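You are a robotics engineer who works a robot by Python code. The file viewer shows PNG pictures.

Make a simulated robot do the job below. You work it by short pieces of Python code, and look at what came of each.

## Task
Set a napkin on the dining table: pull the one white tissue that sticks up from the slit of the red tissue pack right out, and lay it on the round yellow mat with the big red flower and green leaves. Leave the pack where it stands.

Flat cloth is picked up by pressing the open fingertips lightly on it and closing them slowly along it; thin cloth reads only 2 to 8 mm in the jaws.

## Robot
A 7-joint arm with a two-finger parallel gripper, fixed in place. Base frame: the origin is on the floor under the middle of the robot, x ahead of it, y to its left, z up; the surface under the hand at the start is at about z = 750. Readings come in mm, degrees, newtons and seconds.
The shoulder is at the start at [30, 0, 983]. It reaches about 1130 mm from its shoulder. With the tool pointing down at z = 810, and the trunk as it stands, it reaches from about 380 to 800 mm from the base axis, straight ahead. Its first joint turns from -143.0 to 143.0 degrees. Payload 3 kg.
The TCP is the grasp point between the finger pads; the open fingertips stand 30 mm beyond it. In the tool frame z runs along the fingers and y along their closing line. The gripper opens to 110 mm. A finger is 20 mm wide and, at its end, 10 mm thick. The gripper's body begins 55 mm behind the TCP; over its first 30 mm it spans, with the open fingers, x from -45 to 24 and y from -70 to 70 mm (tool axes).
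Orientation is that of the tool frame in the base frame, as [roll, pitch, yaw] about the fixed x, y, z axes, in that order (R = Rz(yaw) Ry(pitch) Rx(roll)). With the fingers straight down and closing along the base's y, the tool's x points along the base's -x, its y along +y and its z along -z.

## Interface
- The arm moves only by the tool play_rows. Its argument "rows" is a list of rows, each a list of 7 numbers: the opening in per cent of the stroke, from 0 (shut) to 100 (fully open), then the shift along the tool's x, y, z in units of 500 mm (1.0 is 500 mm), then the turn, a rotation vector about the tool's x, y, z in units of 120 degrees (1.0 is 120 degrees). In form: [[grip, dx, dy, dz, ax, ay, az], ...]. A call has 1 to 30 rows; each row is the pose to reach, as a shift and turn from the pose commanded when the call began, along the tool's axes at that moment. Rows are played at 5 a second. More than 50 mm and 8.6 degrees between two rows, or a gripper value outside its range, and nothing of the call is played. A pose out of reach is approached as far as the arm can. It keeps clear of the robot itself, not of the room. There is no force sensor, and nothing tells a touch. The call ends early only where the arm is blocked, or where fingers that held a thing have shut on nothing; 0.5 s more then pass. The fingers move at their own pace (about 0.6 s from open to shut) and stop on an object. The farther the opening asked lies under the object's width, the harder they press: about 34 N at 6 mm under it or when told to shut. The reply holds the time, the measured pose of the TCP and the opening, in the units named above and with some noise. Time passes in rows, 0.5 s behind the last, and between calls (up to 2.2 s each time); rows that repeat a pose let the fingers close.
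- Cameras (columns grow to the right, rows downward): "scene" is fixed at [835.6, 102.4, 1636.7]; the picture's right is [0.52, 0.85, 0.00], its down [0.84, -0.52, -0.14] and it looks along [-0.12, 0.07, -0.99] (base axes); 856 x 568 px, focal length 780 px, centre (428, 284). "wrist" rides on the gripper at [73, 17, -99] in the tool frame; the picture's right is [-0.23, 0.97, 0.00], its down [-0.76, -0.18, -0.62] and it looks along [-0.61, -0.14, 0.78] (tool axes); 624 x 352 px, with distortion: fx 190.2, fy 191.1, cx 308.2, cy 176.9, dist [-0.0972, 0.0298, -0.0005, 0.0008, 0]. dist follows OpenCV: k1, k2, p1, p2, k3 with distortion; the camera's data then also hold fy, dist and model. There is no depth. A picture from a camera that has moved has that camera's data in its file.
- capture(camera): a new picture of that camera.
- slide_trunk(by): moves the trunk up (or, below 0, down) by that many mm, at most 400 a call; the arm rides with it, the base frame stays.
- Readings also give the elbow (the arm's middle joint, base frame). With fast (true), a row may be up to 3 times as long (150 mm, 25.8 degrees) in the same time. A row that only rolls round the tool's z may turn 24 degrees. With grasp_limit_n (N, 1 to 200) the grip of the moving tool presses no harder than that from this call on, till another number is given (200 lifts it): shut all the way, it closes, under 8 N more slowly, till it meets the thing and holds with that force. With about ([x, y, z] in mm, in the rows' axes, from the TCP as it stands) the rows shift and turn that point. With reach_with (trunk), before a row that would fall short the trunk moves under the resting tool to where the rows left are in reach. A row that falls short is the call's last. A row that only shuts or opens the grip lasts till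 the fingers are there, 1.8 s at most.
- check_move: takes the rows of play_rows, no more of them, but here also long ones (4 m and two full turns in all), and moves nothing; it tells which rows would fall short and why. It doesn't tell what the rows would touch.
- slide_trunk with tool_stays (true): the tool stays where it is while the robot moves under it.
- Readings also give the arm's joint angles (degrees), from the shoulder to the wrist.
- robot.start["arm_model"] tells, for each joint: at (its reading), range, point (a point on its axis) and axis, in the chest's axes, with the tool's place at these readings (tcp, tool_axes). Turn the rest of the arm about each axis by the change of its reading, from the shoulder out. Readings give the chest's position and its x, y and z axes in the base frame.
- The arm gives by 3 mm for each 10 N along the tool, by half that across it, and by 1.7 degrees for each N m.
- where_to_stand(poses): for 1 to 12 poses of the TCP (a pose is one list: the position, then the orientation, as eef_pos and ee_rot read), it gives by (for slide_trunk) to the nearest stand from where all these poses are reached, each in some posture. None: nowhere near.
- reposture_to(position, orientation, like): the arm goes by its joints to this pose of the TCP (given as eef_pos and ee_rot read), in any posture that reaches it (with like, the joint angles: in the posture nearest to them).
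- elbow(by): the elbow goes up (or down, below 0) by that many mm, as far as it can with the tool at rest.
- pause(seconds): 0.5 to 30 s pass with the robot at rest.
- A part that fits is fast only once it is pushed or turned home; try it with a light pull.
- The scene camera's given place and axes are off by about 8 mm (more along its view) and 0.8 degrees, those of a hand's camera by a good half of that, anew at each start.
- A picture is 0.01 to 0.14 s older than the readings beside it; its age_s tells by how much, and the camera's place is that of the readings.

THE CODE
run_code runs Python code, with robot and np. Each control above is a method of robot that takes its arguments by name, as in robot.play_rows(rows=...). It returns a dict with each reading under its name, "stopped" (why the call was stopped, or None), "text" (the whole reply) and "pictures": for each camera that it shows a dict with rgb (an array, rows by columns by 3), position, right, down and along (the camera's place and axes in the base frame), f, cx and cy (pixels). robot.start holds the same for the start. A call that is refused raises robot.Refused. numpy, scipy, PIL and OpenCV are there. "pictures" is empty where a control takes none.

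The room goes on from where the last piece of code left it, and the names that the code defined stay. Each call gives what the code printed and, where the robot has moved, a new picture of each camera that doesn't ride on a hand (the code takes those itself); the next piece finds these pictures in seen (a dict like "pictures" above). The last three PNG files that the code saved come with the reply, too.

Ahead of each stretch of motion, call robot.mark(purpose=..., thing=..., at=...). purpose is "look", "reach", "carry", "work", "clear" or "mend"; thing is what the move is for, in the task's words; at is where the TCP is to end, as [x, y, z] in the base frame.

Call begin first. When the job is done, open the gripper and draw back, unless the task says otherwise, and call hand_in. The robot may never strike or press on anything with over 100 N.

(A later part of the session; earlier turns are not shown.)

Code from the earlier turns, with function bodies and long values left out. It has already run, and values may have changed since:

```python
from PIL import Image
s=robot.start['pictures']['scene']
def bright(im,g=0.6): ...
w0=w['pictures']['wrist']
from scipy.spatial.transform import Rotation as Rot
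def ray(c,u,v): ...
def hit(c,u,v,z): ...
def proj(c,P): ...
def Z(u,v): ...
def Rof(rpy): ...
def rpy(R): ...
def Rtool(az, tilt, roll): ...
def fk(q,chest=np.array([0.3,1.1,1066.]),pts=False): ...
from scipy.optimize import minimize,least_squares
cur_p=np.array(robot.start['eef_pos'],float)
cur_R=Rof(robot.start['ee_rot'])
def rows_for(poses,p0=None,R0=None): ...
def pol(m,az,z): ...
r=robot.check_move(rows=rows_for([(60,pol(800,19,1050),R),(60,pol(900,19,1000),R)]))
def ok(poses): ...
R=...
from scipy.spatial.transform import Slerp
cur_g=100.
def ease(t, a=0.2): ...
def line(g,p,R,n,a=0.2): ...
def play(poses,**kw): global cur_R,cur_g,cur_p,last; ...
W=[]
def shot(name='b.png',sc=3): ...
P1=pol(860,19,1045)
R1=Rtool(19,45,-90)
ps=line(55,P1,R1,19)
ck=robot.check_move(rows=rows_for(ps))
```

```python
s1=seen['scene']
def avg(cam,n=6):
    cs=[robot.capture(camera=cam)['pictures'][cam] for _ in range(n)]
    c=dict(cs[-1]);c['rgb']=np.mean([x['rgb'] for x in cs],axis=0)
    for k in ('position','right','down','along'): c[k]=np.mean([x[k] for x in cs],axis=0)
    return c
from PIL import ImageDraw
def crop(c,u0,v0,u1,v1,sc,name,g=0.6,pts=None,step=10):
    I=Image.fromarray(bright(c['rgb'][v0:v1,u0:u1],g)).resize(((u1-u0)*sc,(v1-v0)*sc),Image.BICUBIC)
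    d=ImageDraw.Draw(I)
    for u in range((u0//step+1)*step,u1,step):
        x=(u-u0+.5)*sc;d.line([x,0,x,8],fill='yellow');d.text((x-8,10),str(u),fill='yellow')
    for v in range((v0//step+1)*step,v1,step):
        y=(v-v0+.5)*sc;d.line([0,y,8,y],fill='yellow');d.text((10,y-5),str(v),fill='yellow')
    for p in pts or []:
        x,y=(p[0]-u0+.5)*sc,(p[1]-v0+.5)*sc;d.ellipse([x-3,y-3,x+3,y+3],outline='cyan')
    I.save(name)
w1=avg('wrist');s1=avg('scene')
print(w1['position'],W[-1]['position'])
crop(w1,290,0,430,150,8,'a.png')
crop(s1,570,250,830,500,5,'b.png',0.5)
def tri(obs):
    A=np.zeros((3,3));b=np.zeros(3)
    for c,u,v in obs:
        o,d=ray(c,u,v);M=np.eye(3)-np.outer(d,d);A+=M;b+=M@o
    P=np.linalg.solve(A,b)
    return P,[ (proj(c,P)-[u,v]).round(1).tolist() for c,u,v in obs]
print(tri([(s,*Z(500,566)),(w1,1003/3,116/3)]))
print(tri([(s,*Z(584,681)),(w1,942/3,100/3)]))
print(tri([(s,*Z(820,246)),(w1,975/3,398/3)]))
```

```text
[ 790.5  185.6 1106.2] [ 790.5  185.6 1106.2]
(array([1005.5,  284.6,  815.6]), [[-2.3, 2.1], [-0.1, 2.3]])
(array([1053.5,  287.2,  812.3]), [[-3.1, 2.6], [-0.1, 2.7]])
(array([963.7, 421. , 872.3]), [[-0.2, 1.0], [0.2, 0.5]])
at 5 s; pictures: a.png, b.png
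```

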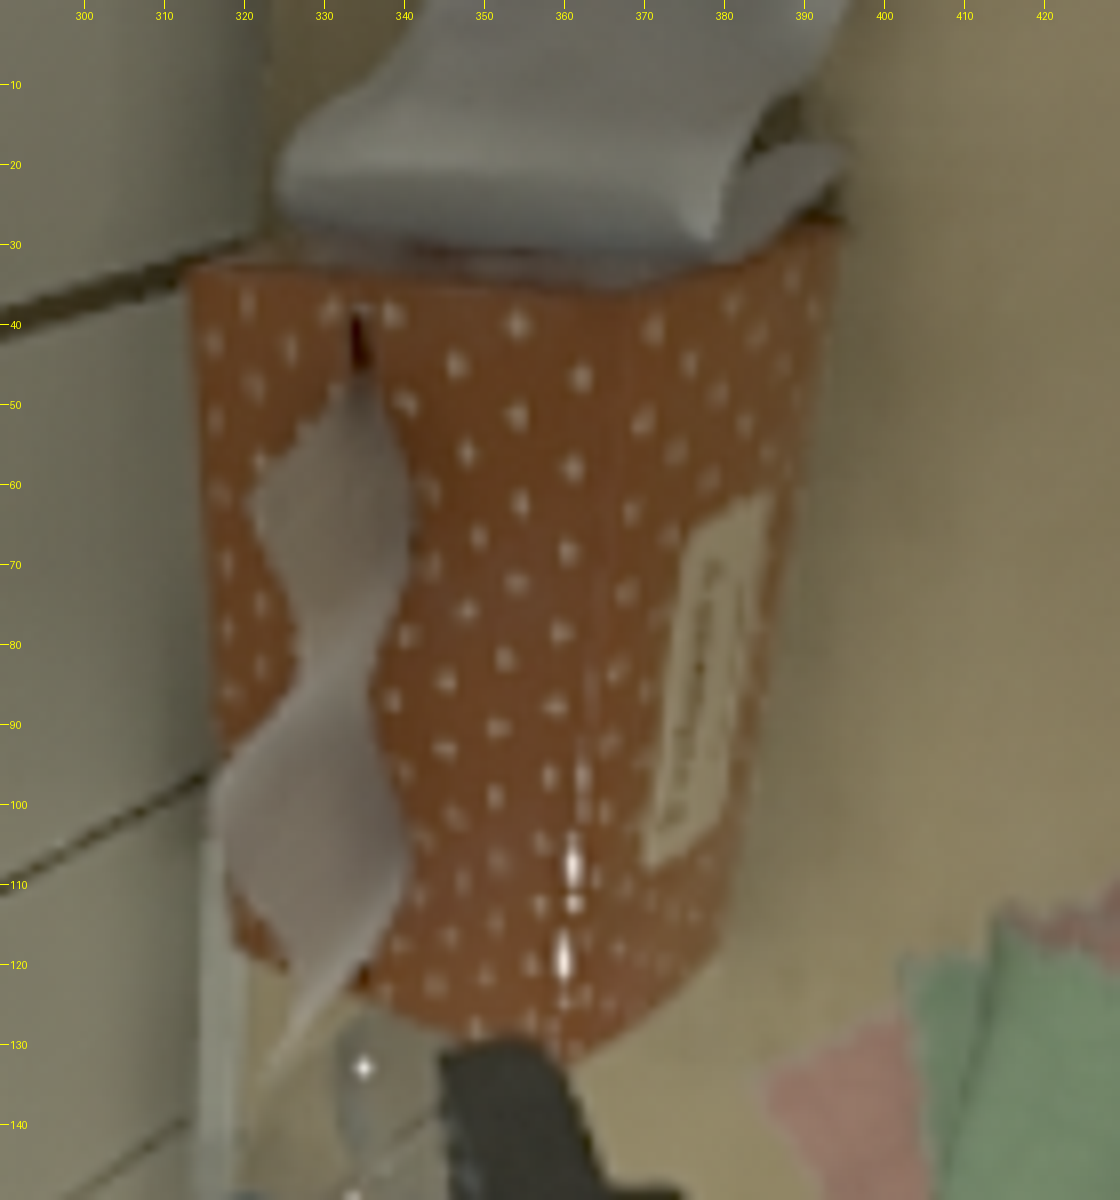

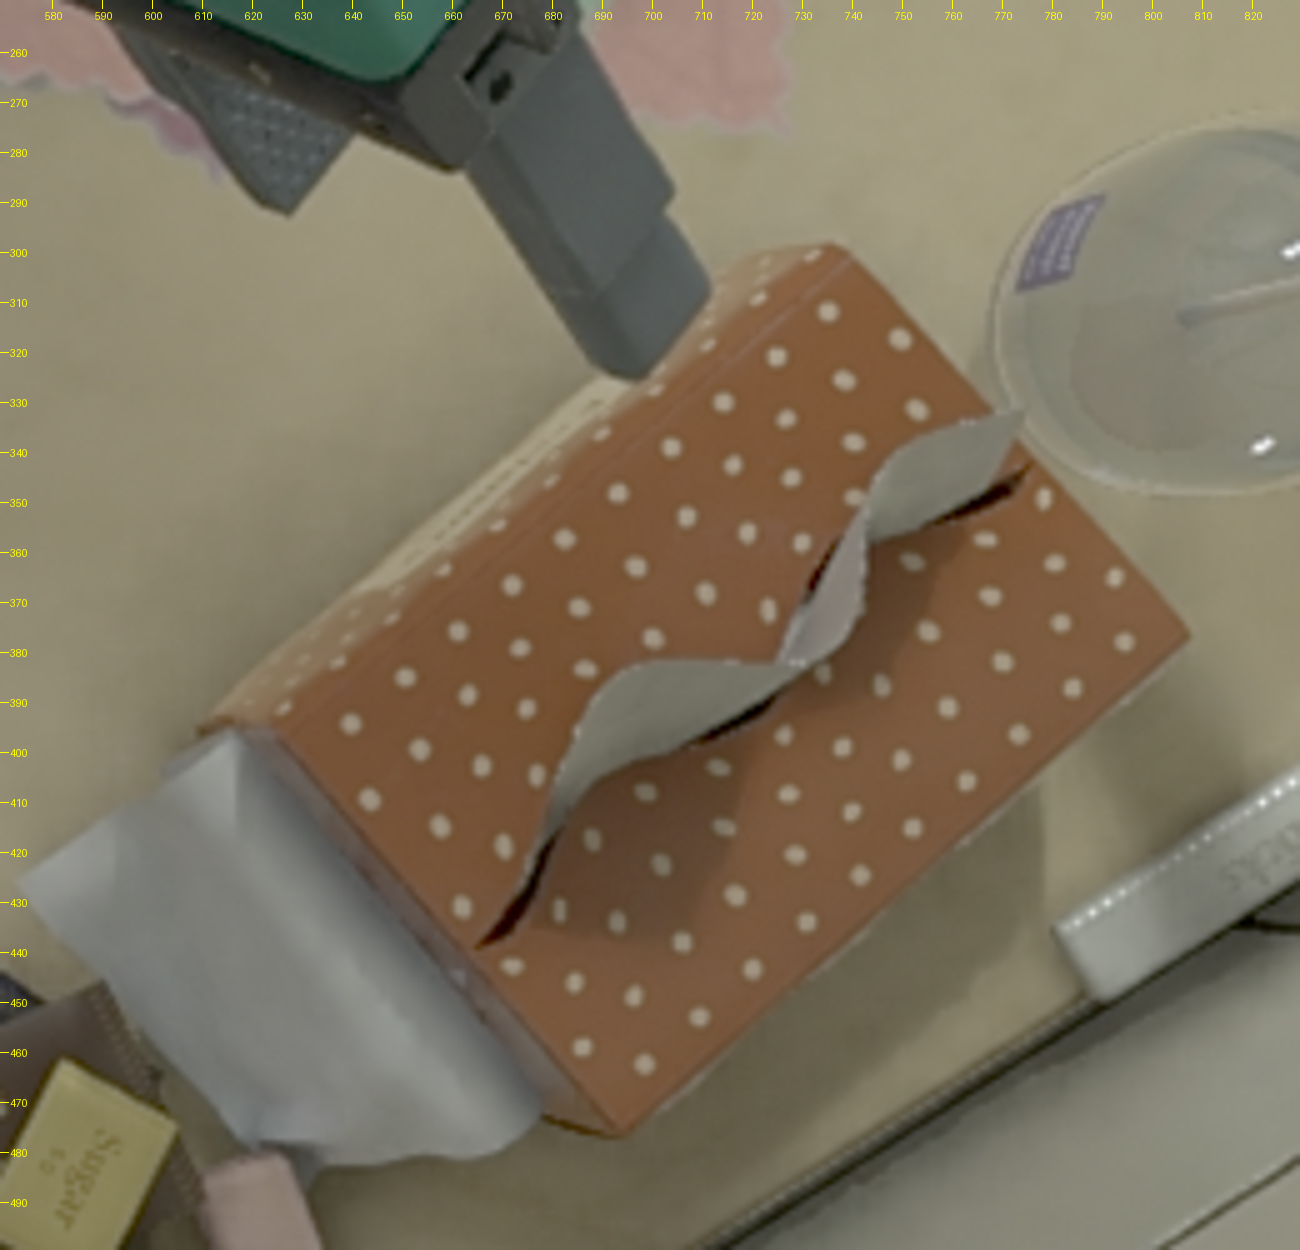

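```python
r1=last
robot.mark(purpose='reach',thing='white tissue',at=[843.,280.,925.])
r2=robot.slide_trunk(by=-120);print(r2['text'])
cur_p=cur_p+[0,0,-120]
w2=avg('wrist');s2=avg('scene')
print(w2['position'])
crop(w2,230,0,430,180,7,'a.png')
crop(w2,0,0,624,352,3,'b.png',step=20)
crop(s2,520,200,830,500,4,'c.png',0.5)
```

```text
clock: 7.1
eef_pos: [844.7, 281.2, 929.2]
ee_rot: [-134.9, 0.1, -70.7]
width: 61.1
joint angles: [-28.7, 20.6, 7.3, 11.6, -5.3, 8.7, -92.4]
elbow: [474.8, 155.9, 1189.9]
trunk travel left (down, up): [-241.0, 249.0]
chest position: [-0.3, 0.7, 947.3]
chest axes: [[1.0, -0.0001, -0.0008], [0.0001, 1.0, -0.0001], [0.0008, 0.0001, 1.0]]
[791.3 185.1 985.8]
at 7 s; pictures: scene, a.png, b.png, c.png
```

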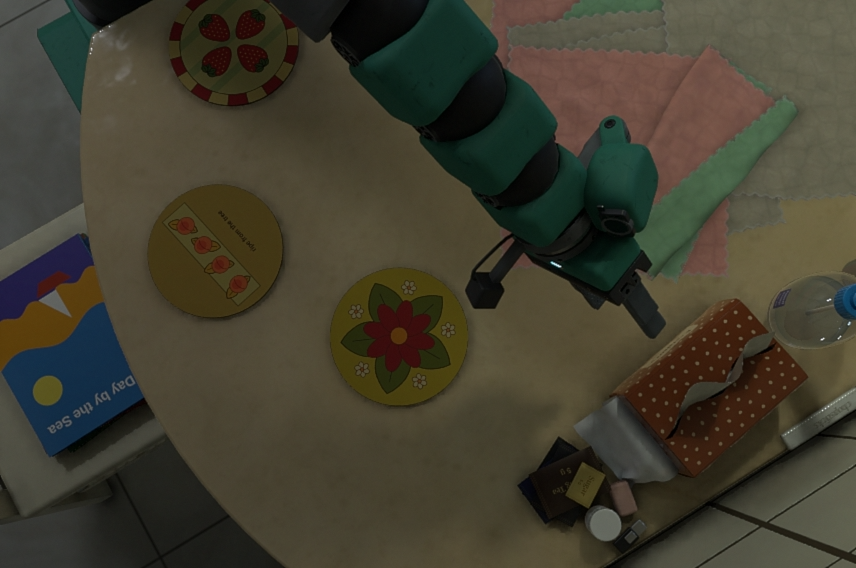

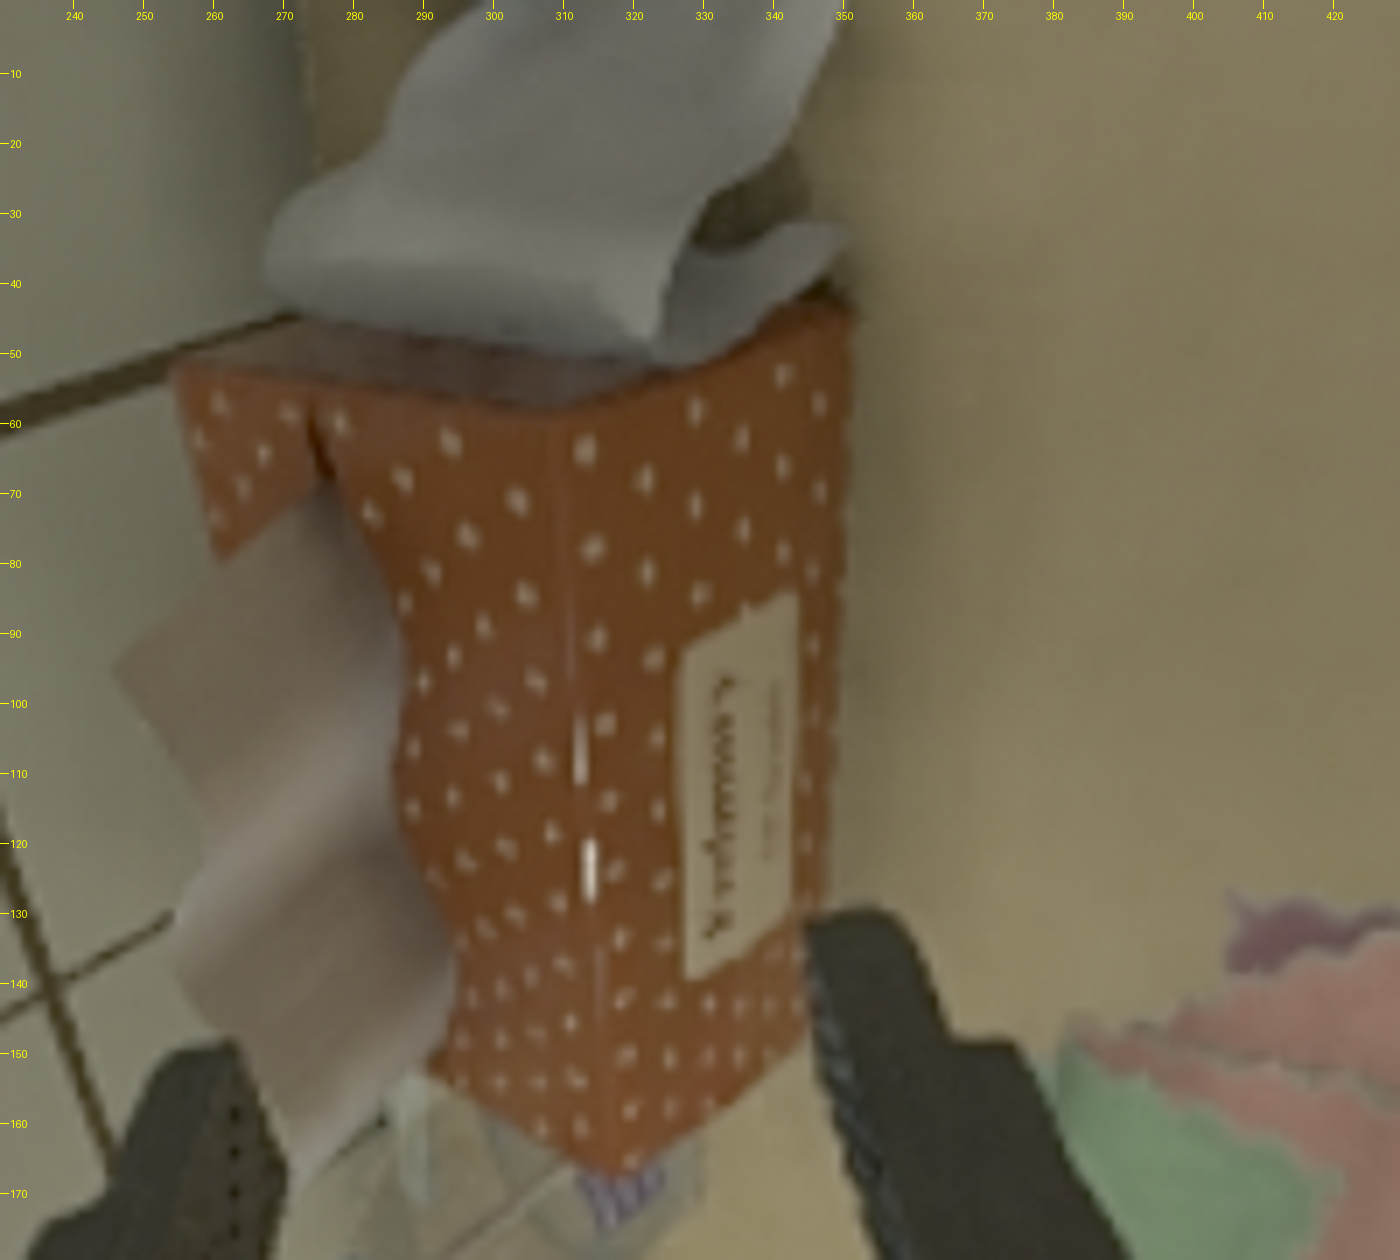

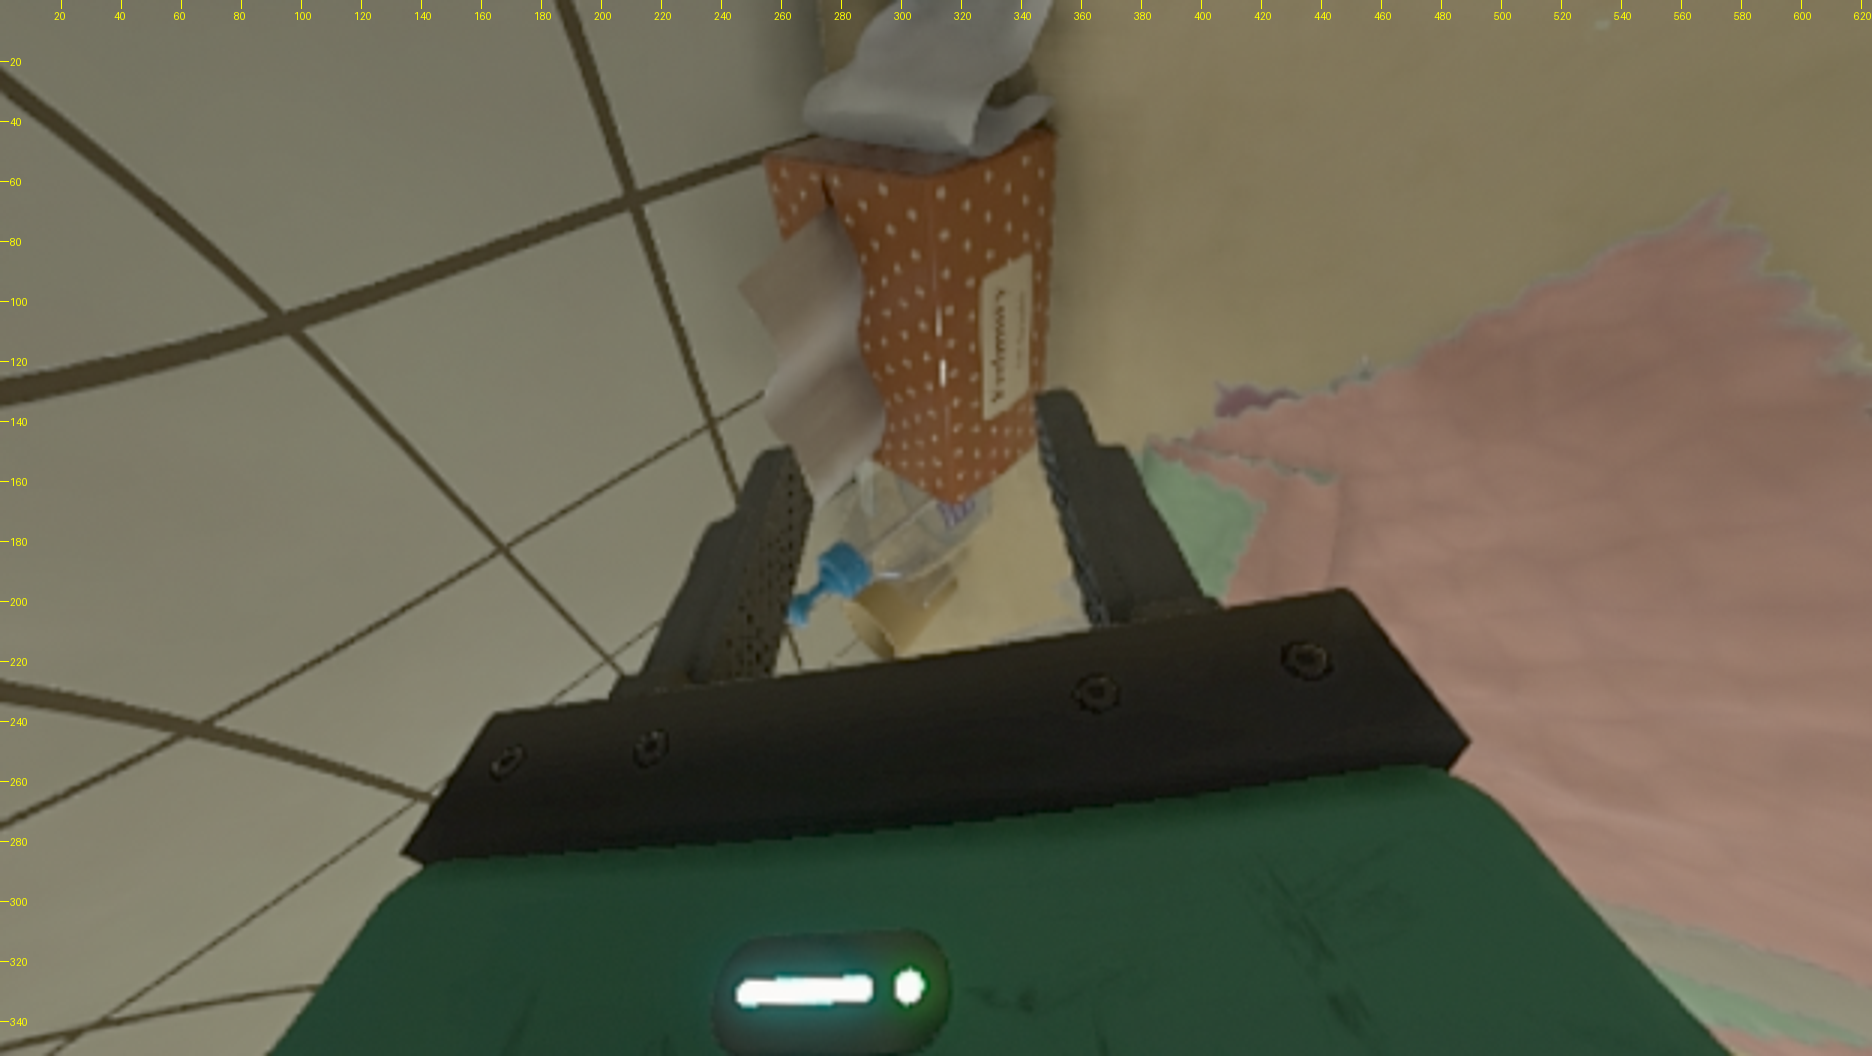

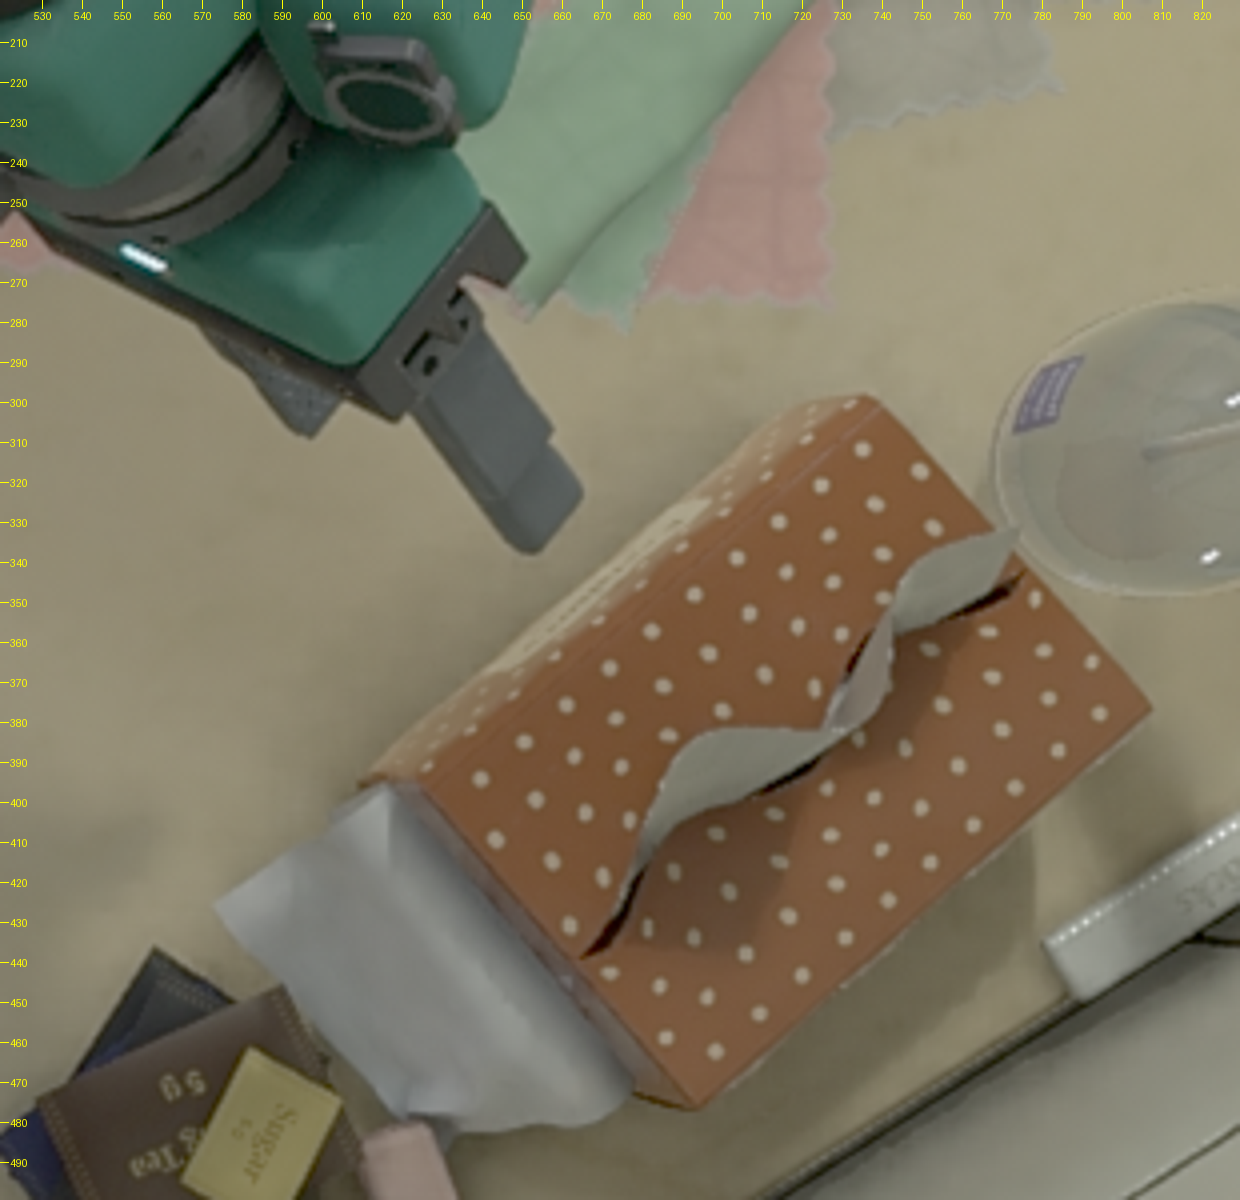

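```python
cams={'s':s,'w0':w0,'w1':w1,'w2':w2}
tool={'1':(np.array([844.8,281.5,1049.0]),Rof([-134.9,.1,-70.7])),'2':(np.array([844.7,281.2,929.2]),Rof([-134.9,.1,-70.7]))}
OB={
'd1':dict(s=(639.5,394.2),w1=(362.1,46.5),w2=(303.4,71)),
'd2':dict(s=(650.5,385),w1=(361.1,57.9),w2=(304.7,84.5)),
'd3':dict(s=(661,375.7),w1=(360.4,68.4),w2=(306,96.7)),
'd4':dict(s=(671.8,366.4),w1=(359.6,78.5),w2=(307,108)),
'd5':dict(s=(682.3,357.3),w1=(358.9,87.8),w2=(308.3,118.5)),
'd6':dict(s=(693,348),w1=(358.1,96.5),w2=(309.3,128.3)),
'd10':dict(s=(735,311.8),w2=(312.3,160.5)),
'e1':dict(s=(643.3,409.3),w1=(354,40),w2=(293.8,62.6)),
'e2':dict(s=(653.3,399.3),w1=(354.1,51.3),w2=(296.3,76)),
'e3':dict(s=(663,388.5),w1=(354.5,62.3),w2=(298.6,89)),
'e5':dict(s=(685.3,371),w1=(352.6,81.7),w2=(301,111)),
'f1':dict(s=(661.8,430.8),w1=(338.5,38.6),w2=(278,60)),
'g1':dict(s=(686,459),w1=(320.4,37.3),w2=(260.8,57)),
'c3':dict(s=(694,477),w1=(313,32.5),w2=(253.8,51.5)),
'bot':dict(s=(609,395.5),w1=(395,27),w2=(352,43)),
'purple':dict(s=(431,148),w0=(255,140.5)),
'pink':dict(s=(501,269),w0=(282.5,200.5),w1=(582,28),w2=(574,64)),
'pink2':dict(s=(510,46),w0=(327,97)),
'purple2':dict(s=(613,285),w2=(405,126.5)),
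'peach1':dict(s=(185,225.5),w0=(111,143)),
'peach4':dict(s=(238,284),w0=(150.5,177)),
'tnear':dict(w1=(320.3,60),w2=(245.5,95)),
'tfar':dict(s=(774,331.5),w1=(322,136)),
'wall1':dict(w1=(191.3,73),w2=(210.5,66)),
}
del OB['wall1']
TOB={'corner':dict(w=(163.5,238),s1=(660,283.5),s2=(618.5,304.5)),'tipL':dict(w=(344.7,131),s1=(627.3,292.5),s2=(597,308.7)),'tipU':dict(w=(263,148.5),s1=(697.5,325.5),s2=(653,337.7))}
def adj(c,x):
    c2=dict(c);M=np.array([c['right'],c['down'],c['along']]).T
    c2['position']=c['position']+M@x[:3];M2=M@Rot.from_rotvec(x[3:6],degrees=True).as_matrix()
    c2['right'],c2['down'],c2['along']=M2.T;return c2
def BA():
    global C,PTS,XS,XW
    names=list(OB);tn=list(TOB)
    P0=[tri([(cams[k],*uv) for k,uv in OB[n].items()])[0] for n in names]
    T0=[tool['2'][1].T@(tri([(w2,*TOB[n]['w']),(s,*TOB[n]['s2'])])[0]-tool['2'][0]) for n in tn]
    def res(x):
        C={k:adj(c,x[:6] if k=='s' else x[6:12]) for k,c in cams.items()}
        r=[x[:6]/[6,6,10,.6,.6,.6],x[6:12]/[3,3,5,.35,.35,.35]]
        P=x[12:].reshape(-1,3)
        for n,p in zip(names,P):
            for k,uv in OB[n].items(): r.append((proj(C[k],p)-uv)/(0.5 if n[0] in 'defg' else 1.2))
            if n in('purple','peach1','peach4','bot','pink'): r.append([(p[2]-753)/5])
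        for n,p in zip(tn,P[len(names):]):
            r.append((proj(C['w2'],tool['2'][0]+tool['2'][1]@p)-TOB[n]['w'])/1)
            for k in '12': r.append((proj(C['s'],tool[k][0]+tool[k][1]@p)-TOB[n]['s'+k])/1)
            if n=='tipL': r.append((p-[9,30.5,30])/[2,1,1.5])
            if n=='tipU': r.append((p-[9,-30.5,30])/[2,1,1.5])
        return np.concatenate(r)
    o=least_squares(res,np.concatenate([np.zeros(12),np.ravel(P0),np.ravel(T0)]),loss='soft_l1')
    XS,XW=o.x[:6],o.x[6:12];print(XS,XW,o.cost)
    C={k:adj(c,XS if k=='s' else XW) for k,c in cams.items()}
    PTS=dict(zip(names+tn,o.x[12:].reshape(-1,3)))
    for n in names: print(n,PTS[n],[(proj(C[k],PTS[n])-uv).round(1).tolist() for k,uv in OB[n].items()])
    for n in tn: print(n,PTS[n])
BA()
print('tnear in scene',proj(C['s'],PTS['tnear']))
print('mat',hit(C['s'],399,336,753))
```

```text
[-4.7  1.9 -4.8  0.1 -0.8 -0.2] [ 1.6  1.2 -1.9  0.3  0.1 -0.4] 16.728231521435422
d1 [941.9 273.  832.3] [[0.0, -0.0], [0.0, -0.0], [-0.0, -0.0]]
d2 [940.  287.8 832.1] [[0.0, -0.0], [0.0, -0.0], [-0.0, -0.0]]
d3 [937.7 302.2 832.1] [[0.0, -0.0], [-0.0, -0.1], [0.0, 0.0]]
d4 [935.6 316.8 832.2] [[-0.0, 0.0], [-0.1, -0.2], [0.1, 0.2]]
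d5 [933.4 331.4 831.8] [[0.0, -0.0], [-0.0, -0.2], [0.0, 0.1]]
d6 [931.3 346.  831.8] [[0.0, 0.1], [0.0, -0.1], [0.0, 0.2]]
d10 [922.9 404.  831.7] [[-0.0, 0.2], [0.2, 0.3]]
e1 [956.6 267.8 832.8] [[0.1, -0.1], [0.1, -0.0], [-0.0, -0.1]]
e2 [953.5 282.1 832.4] [[0.0, -0.0], [0.1, -0.0], [-0.0, 0.0]]
e3 [949.5 296.5 832.8] [[-0.0, -0.0], [-0.1, -0.1], [0.1, 0.1]]
e5 [946.7 326.  832.1] [[0.0, 0.0], [0.1, -0.1], [-0.0, 0.1]]
f1 [984.2 271.8 832.9] [[0.0, -0.1], [-0.1, 0.1], [0.0, -0.1]]
g1 [1020.2  277.1  832.8] [[0.0, -0.0], [-0.0, -0.0], [0.0, -0.0]]
c3 [1039.9  274.8  829.6] [[0.1, -0.2], [-0.1, 0.3], [0.0, -0.5]]
bot [935.9 259.4 752.2] [[-0.7, 0.4], [-0.2, 0.4], [-0.0, 0.4]]
purple [584.3 239.3 752. ] [[-0.7, -0.2], [1.3, 0.5]]
pink [749.4 234.  749.6] [[-0.3, -0.7], [-2.0, 0.1], [-0.9, -0.9], [0.2, 0.4]]
pink2 [530.8 383.2 764.3] [[0.4, -0.0], [-0.5, -0.1]]
purple2 [833.9 332.7 751.8] [[0.0, 0.7], [0.4, 0.6]]
peach1 [515.3 -53.4 755.2] [[-0.3, -0.1], [0.6, -0.0]]
peach4 [608.1 -34.1 755.7] [[-0.1, 0.1], [0.2, -0.3]]
tnear [963.4 283.6 896.5] [[0.4, 1.4], [-0.3, -0.9]]
tfar [949.8 400.1 898.2] [[0.1, -0.6], [-0.4, -1.3]]
corner [ 21.6 -54.4 -57.7]
tipL [ 9.3 31.8 28.1]
tipU [  6.6 -34.   34.2]
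tnear in scene [679.1 407.9]
mat [755.6  93.2 753. ]
at 7 s; pictures: none, as the robot has not moved
```

```python
top=[(679.1,407.9),(685,397),(688,389),(694,383.5),(702,381.5),(714,381.5),(726,382),(733,381.5),(739,377),(742.5,370),(742.5,358),(744,347),(749,339.5),(758,335),(774,331.5)]
base=[(665,439),(673,431),(678,421),(683,411),(690,405),(700,401),(712,397),(723,391),(725,381),(731,367),(737,359),(745,357.5),(757,354),(768,350),(775,343)]
TOP=np.array([hit(C['s'],*p,897) for p in top]);BASE=np.array([hit(C['s'],*p,832) for p in base])
def polar(p): return round(np.hypot(p[0]-30,p[1]),1),round(np.degrees(np.arctan2(p[1],p[0]-30)),1)
for p in TOP: print('top',p,polar(p))
for p in BASE: print('base',p,polar(p))
crop(w2,230,0,430,180,7,'a.png',pts=[proj(C['w2'],p) for p in list(TOP)+list(BASE)])
crop(w1,290,0,430,150,8,'b.png',pts=[proj(C['w1'],p) for p in list(TOP)+list(BASE)])
```

```text
top [963.3 283.5 897. ] (np.float64(975.4), np.float64(16.9))
top [957.8 293.8 897. ] (np.float64(973.2), np.float64(17.6))
top [953.  300.4 897. ] (np.float64(970.7), np.float64(18.0))
top [951.7 308.1 897. ] (np.float64(971.8), np.float64(18.5))
top [954.1 315.5 897. ] (np.float64(976.5), np.float64(18.9))
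top [959.9 325.2 897. ] (np.float64(985.1), np.float64(19.3))
top [966.2 334.5 897. ] (np.float64(994.1), np.float64(19.7))
top [969.2 340.4 897. ] (np.float64(999.0), np.float64(19.9))
top [968.6 347.6 897. ] (np.float64(1000.9), np.float64(20.3))
top [964.9 354.1 897. ] (np.float64(999.7), np.float64(20.7))
top [955.6 360.5 897. ] (np.float64(993.4), np.float64(21.3))
top [947.8 367.6 897. ] (np.float64(988.7), np.float64(21.8))
top [944.4 375.7 897. ] (np.float64(988.6), np.float64(22.3))
top [945.3 385.3 897. ] (np.float64(993.1), np.float64(22.8))
top [950.4 400.1 897. ] (np.float64(1003.7), np.float64(23.5))
base [993.  270.2 832. ] (np.float64(1000.1), np.float64(15.7))
base [990.5 281.5 832. ] (np.float64(1000.9), np.float64(16.3))
base [984.8 291.4 832. ] (np.float64(998.3), np.float64(17.0))
base [979.1 301.4 832. ] (np.float64(995.8), np.float64(17.6))
base [977.8 310.8 832. ] (np.float64(997.5), np.float64(18.2))
base [979.8 321.8 832. ] (np.float64(1002.8), np.float64(18.7))
base [982.8 334.5 832. ] (np.float64(1009.8), np.float64(19.3))
base [983.6 347.5 832. ] (np.float64(1014.9), np.float64(20.0))
base [976.2 354.9 832. ] (np.float64(1010.6), np.float64(20.6))
base [967.6 368.2 832. ] (np.float64(1007.3), np.float64(21.4))
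base [964.1 378.1 832. ] (np.float64(1007.7), np.float64(22.0))
base [967.1 386.  832. ] (np.float64(1013.4), np.float64(22.4))
base [970.5 398.5 832. ] (np.float64(1021.4), np.float64(23.0))
base [973.  410.4 832. ] (np.float64(1028.4), np.float64(23.5))
base [970.8 420.7 832. ] (np.float64(1030.6), np.float64(24.1))
at 7 s; pictures: a.png, b.png
```

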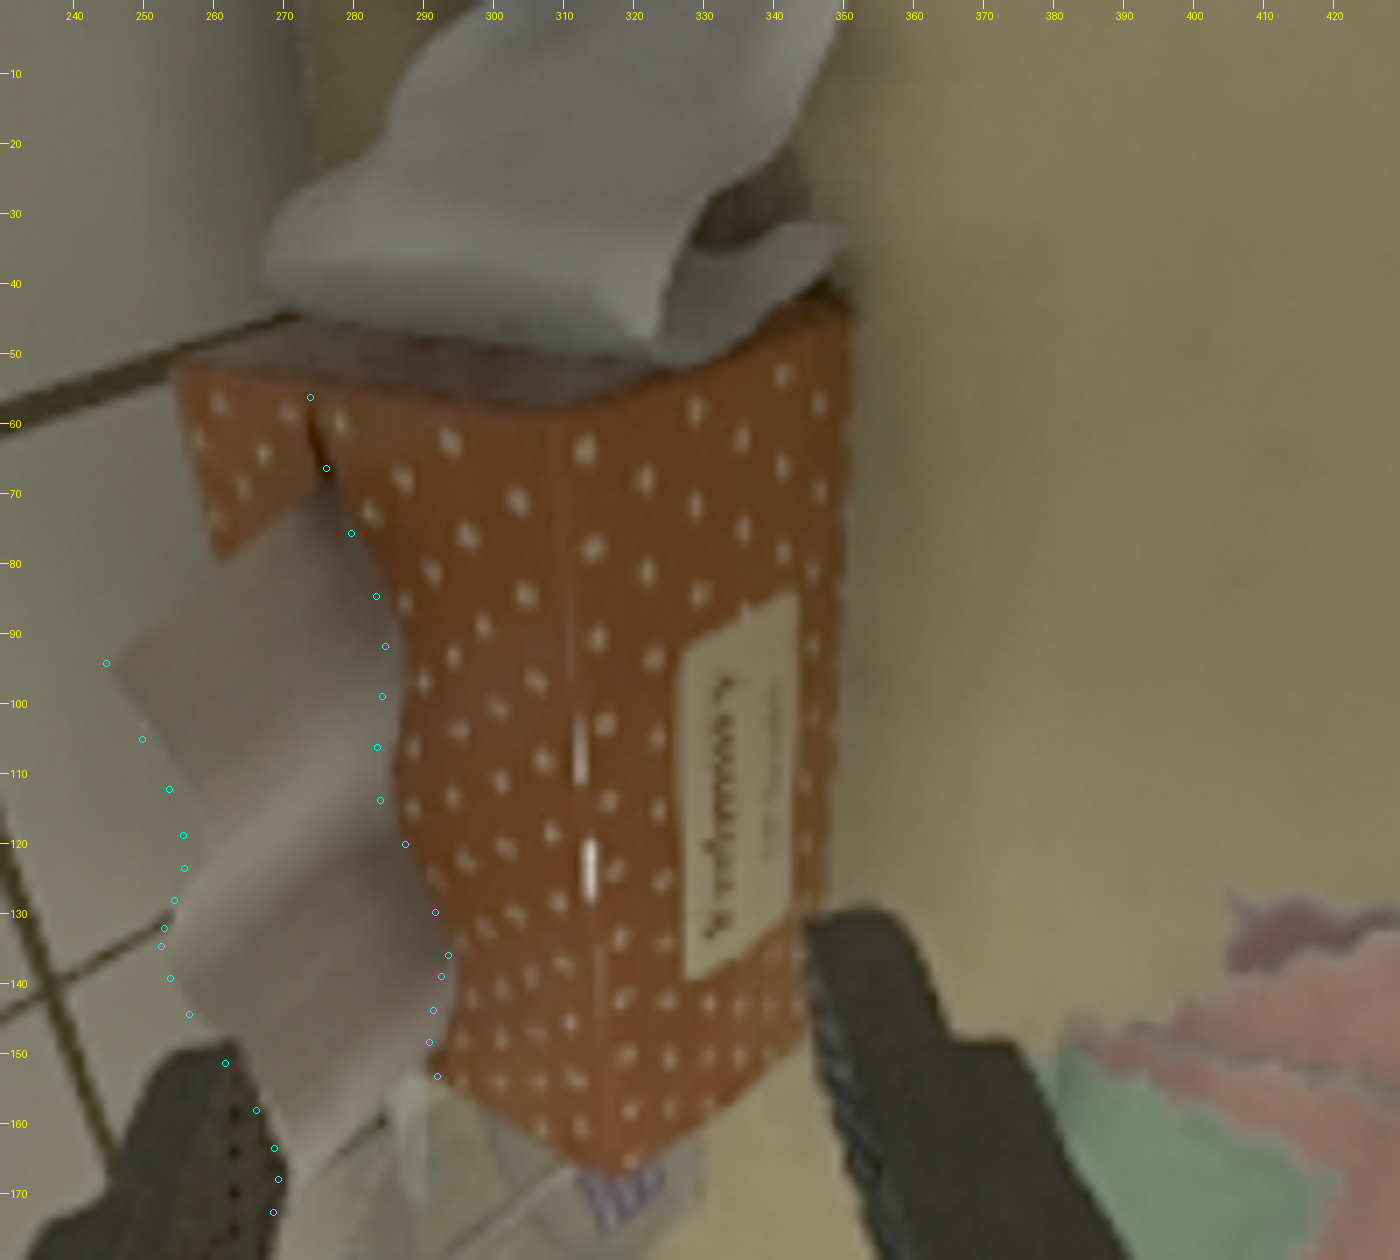

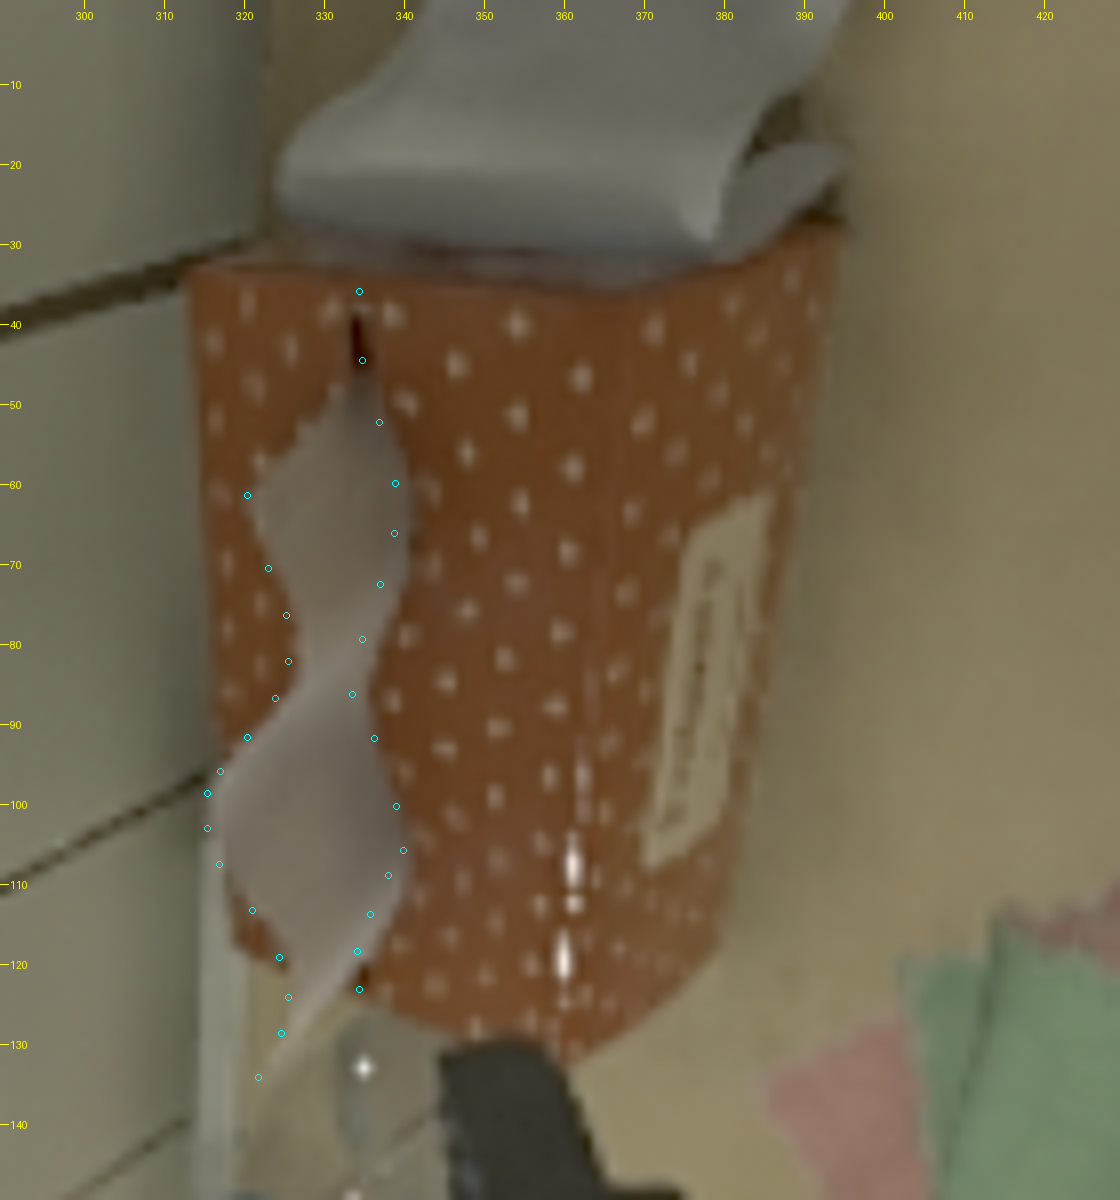

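```python
cur_p=np.array(r2['eef_pos'],float);cur_R=Rof(r2['ee_rot'])
PG=pol(971,19.15,885);RGp=Rtool(15,62,-90)
ps=line(41,PG,RGp,11,a=0.35)
ck=robot.check_move(rows=rows_for(ps));print(ck['text'])
print(robot.check_move(rows=rows_for(ps+[(0,pol(974,19.15,880),RGp),(0,pol(955,19.15,1000),RGp),(0,pol(930,19.15,1100),RGp)]))['text'])
if 'every row' in ck['text']:
    robot.mark(purpose='reach',thing='white tissue',at=[float(x) for x in PG])
    r3=play(ps)
    w3=avg('wrist');s3=avg('scene')
    crop(w3,180,0,460,260,5,'a.png')
    crop(s3,560,250,830,500,4,'c.png',0.5)
```

```text
every row is in reach
every row is in reach
clock: 9.9
eef_pos: [948.1, 318.0, 883.7]
ee_rot: [-118.1, 0.0, -75.0]
width: 44.4
joint angles: [-29.3, 30.3, 6.1, 1.2, -5.1, 7.5, -84.1]
elbow: [520.3, 195.7, 1031.3]
joints allow a turn about the tool's z of: [260.0, -100.0]
trunk travel left (down, up): [-241.0, 249.0]
chest position: [-0.2, 0.6, 947.3]
chest axes: [[1.0, 0.0, -0.0008], [0.0, 1.0, 0.0], [0.0008, 0.0, 1.0]]
aim [947.3 318.5 885. ] [-118.    0.  -75.]
at 10 s; pictures: scene, a.png, c.png
```

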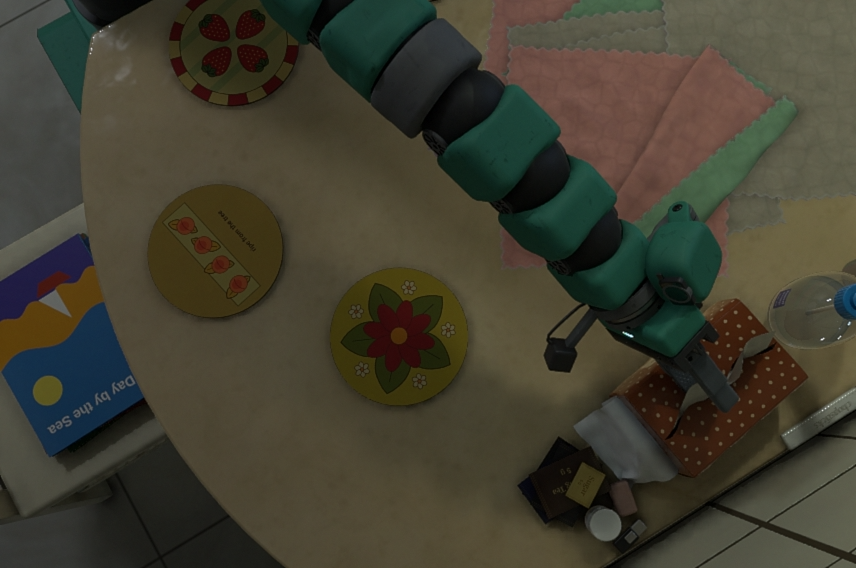

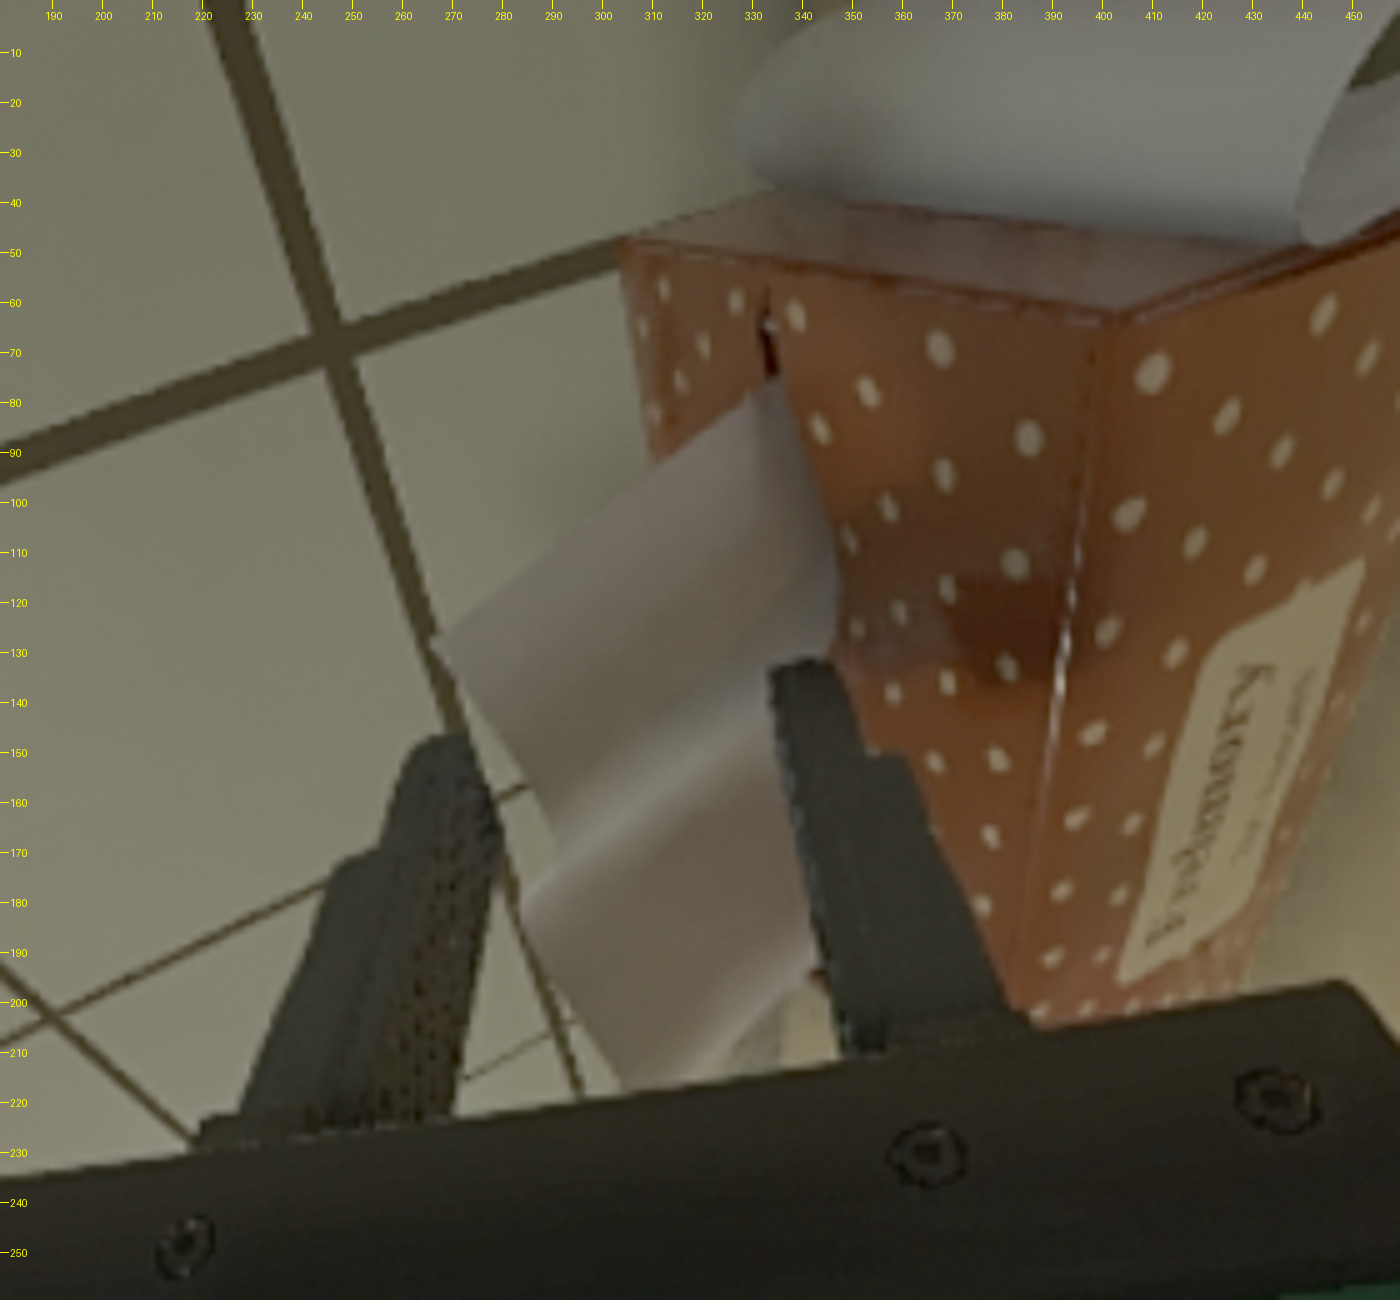

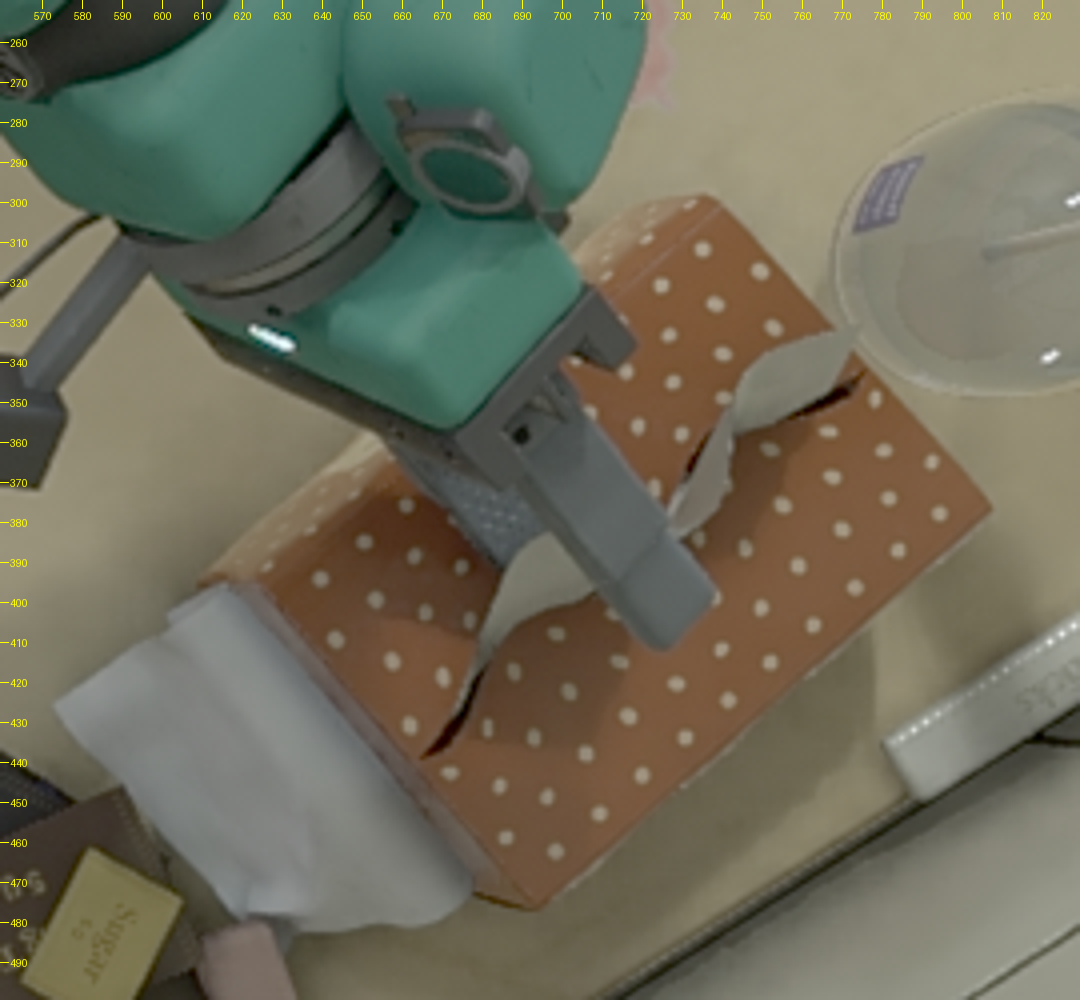

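```python
PC=pol(972,19.15,878)
ps=[(g,PG+(PC-PG)*t,RGp) for g,t in ((31,.2),(21,.55),(11,.9),(0,1),(0,1))]
robot.mark(purpose='reach',thing='white tissue',at=[float(x) for x in PC])
r4=play(ps)
w4=avg('wrist');s4=avg('scene')
crop(w4,180,0,460,260,5,'a.png')
crop(s4,560,250,830,500,4,'c.png',0.5)
```

```text
clock: 11.0
eef_pos: [946.7, 317.1, 876.9]
ee_rot: [-118.1, -0.1, -75.1]
width: 1.5
joint angles: [-29.3, 30.3, 6.1, 1.5, -5.2, 7.2, -84.0]
elbow: [519.5, 195.1, 1032.1]
joints allow a turn about the tool's z of: [260.0, -100.0]
trunk travel left (down, up): [-241.0, 249.0]
chest position: [-0.1, 0.6, 947.3]
chest axes: [[1.0, 0.0, -0.0009], [0.0, 1.0, 0.0], [0.0009, 0.0, 1.0]]
aim [948.2 318.9 878. ] [-118.    0.  -75.]
at 11 s; pictures: scene, a.png, c.png
```

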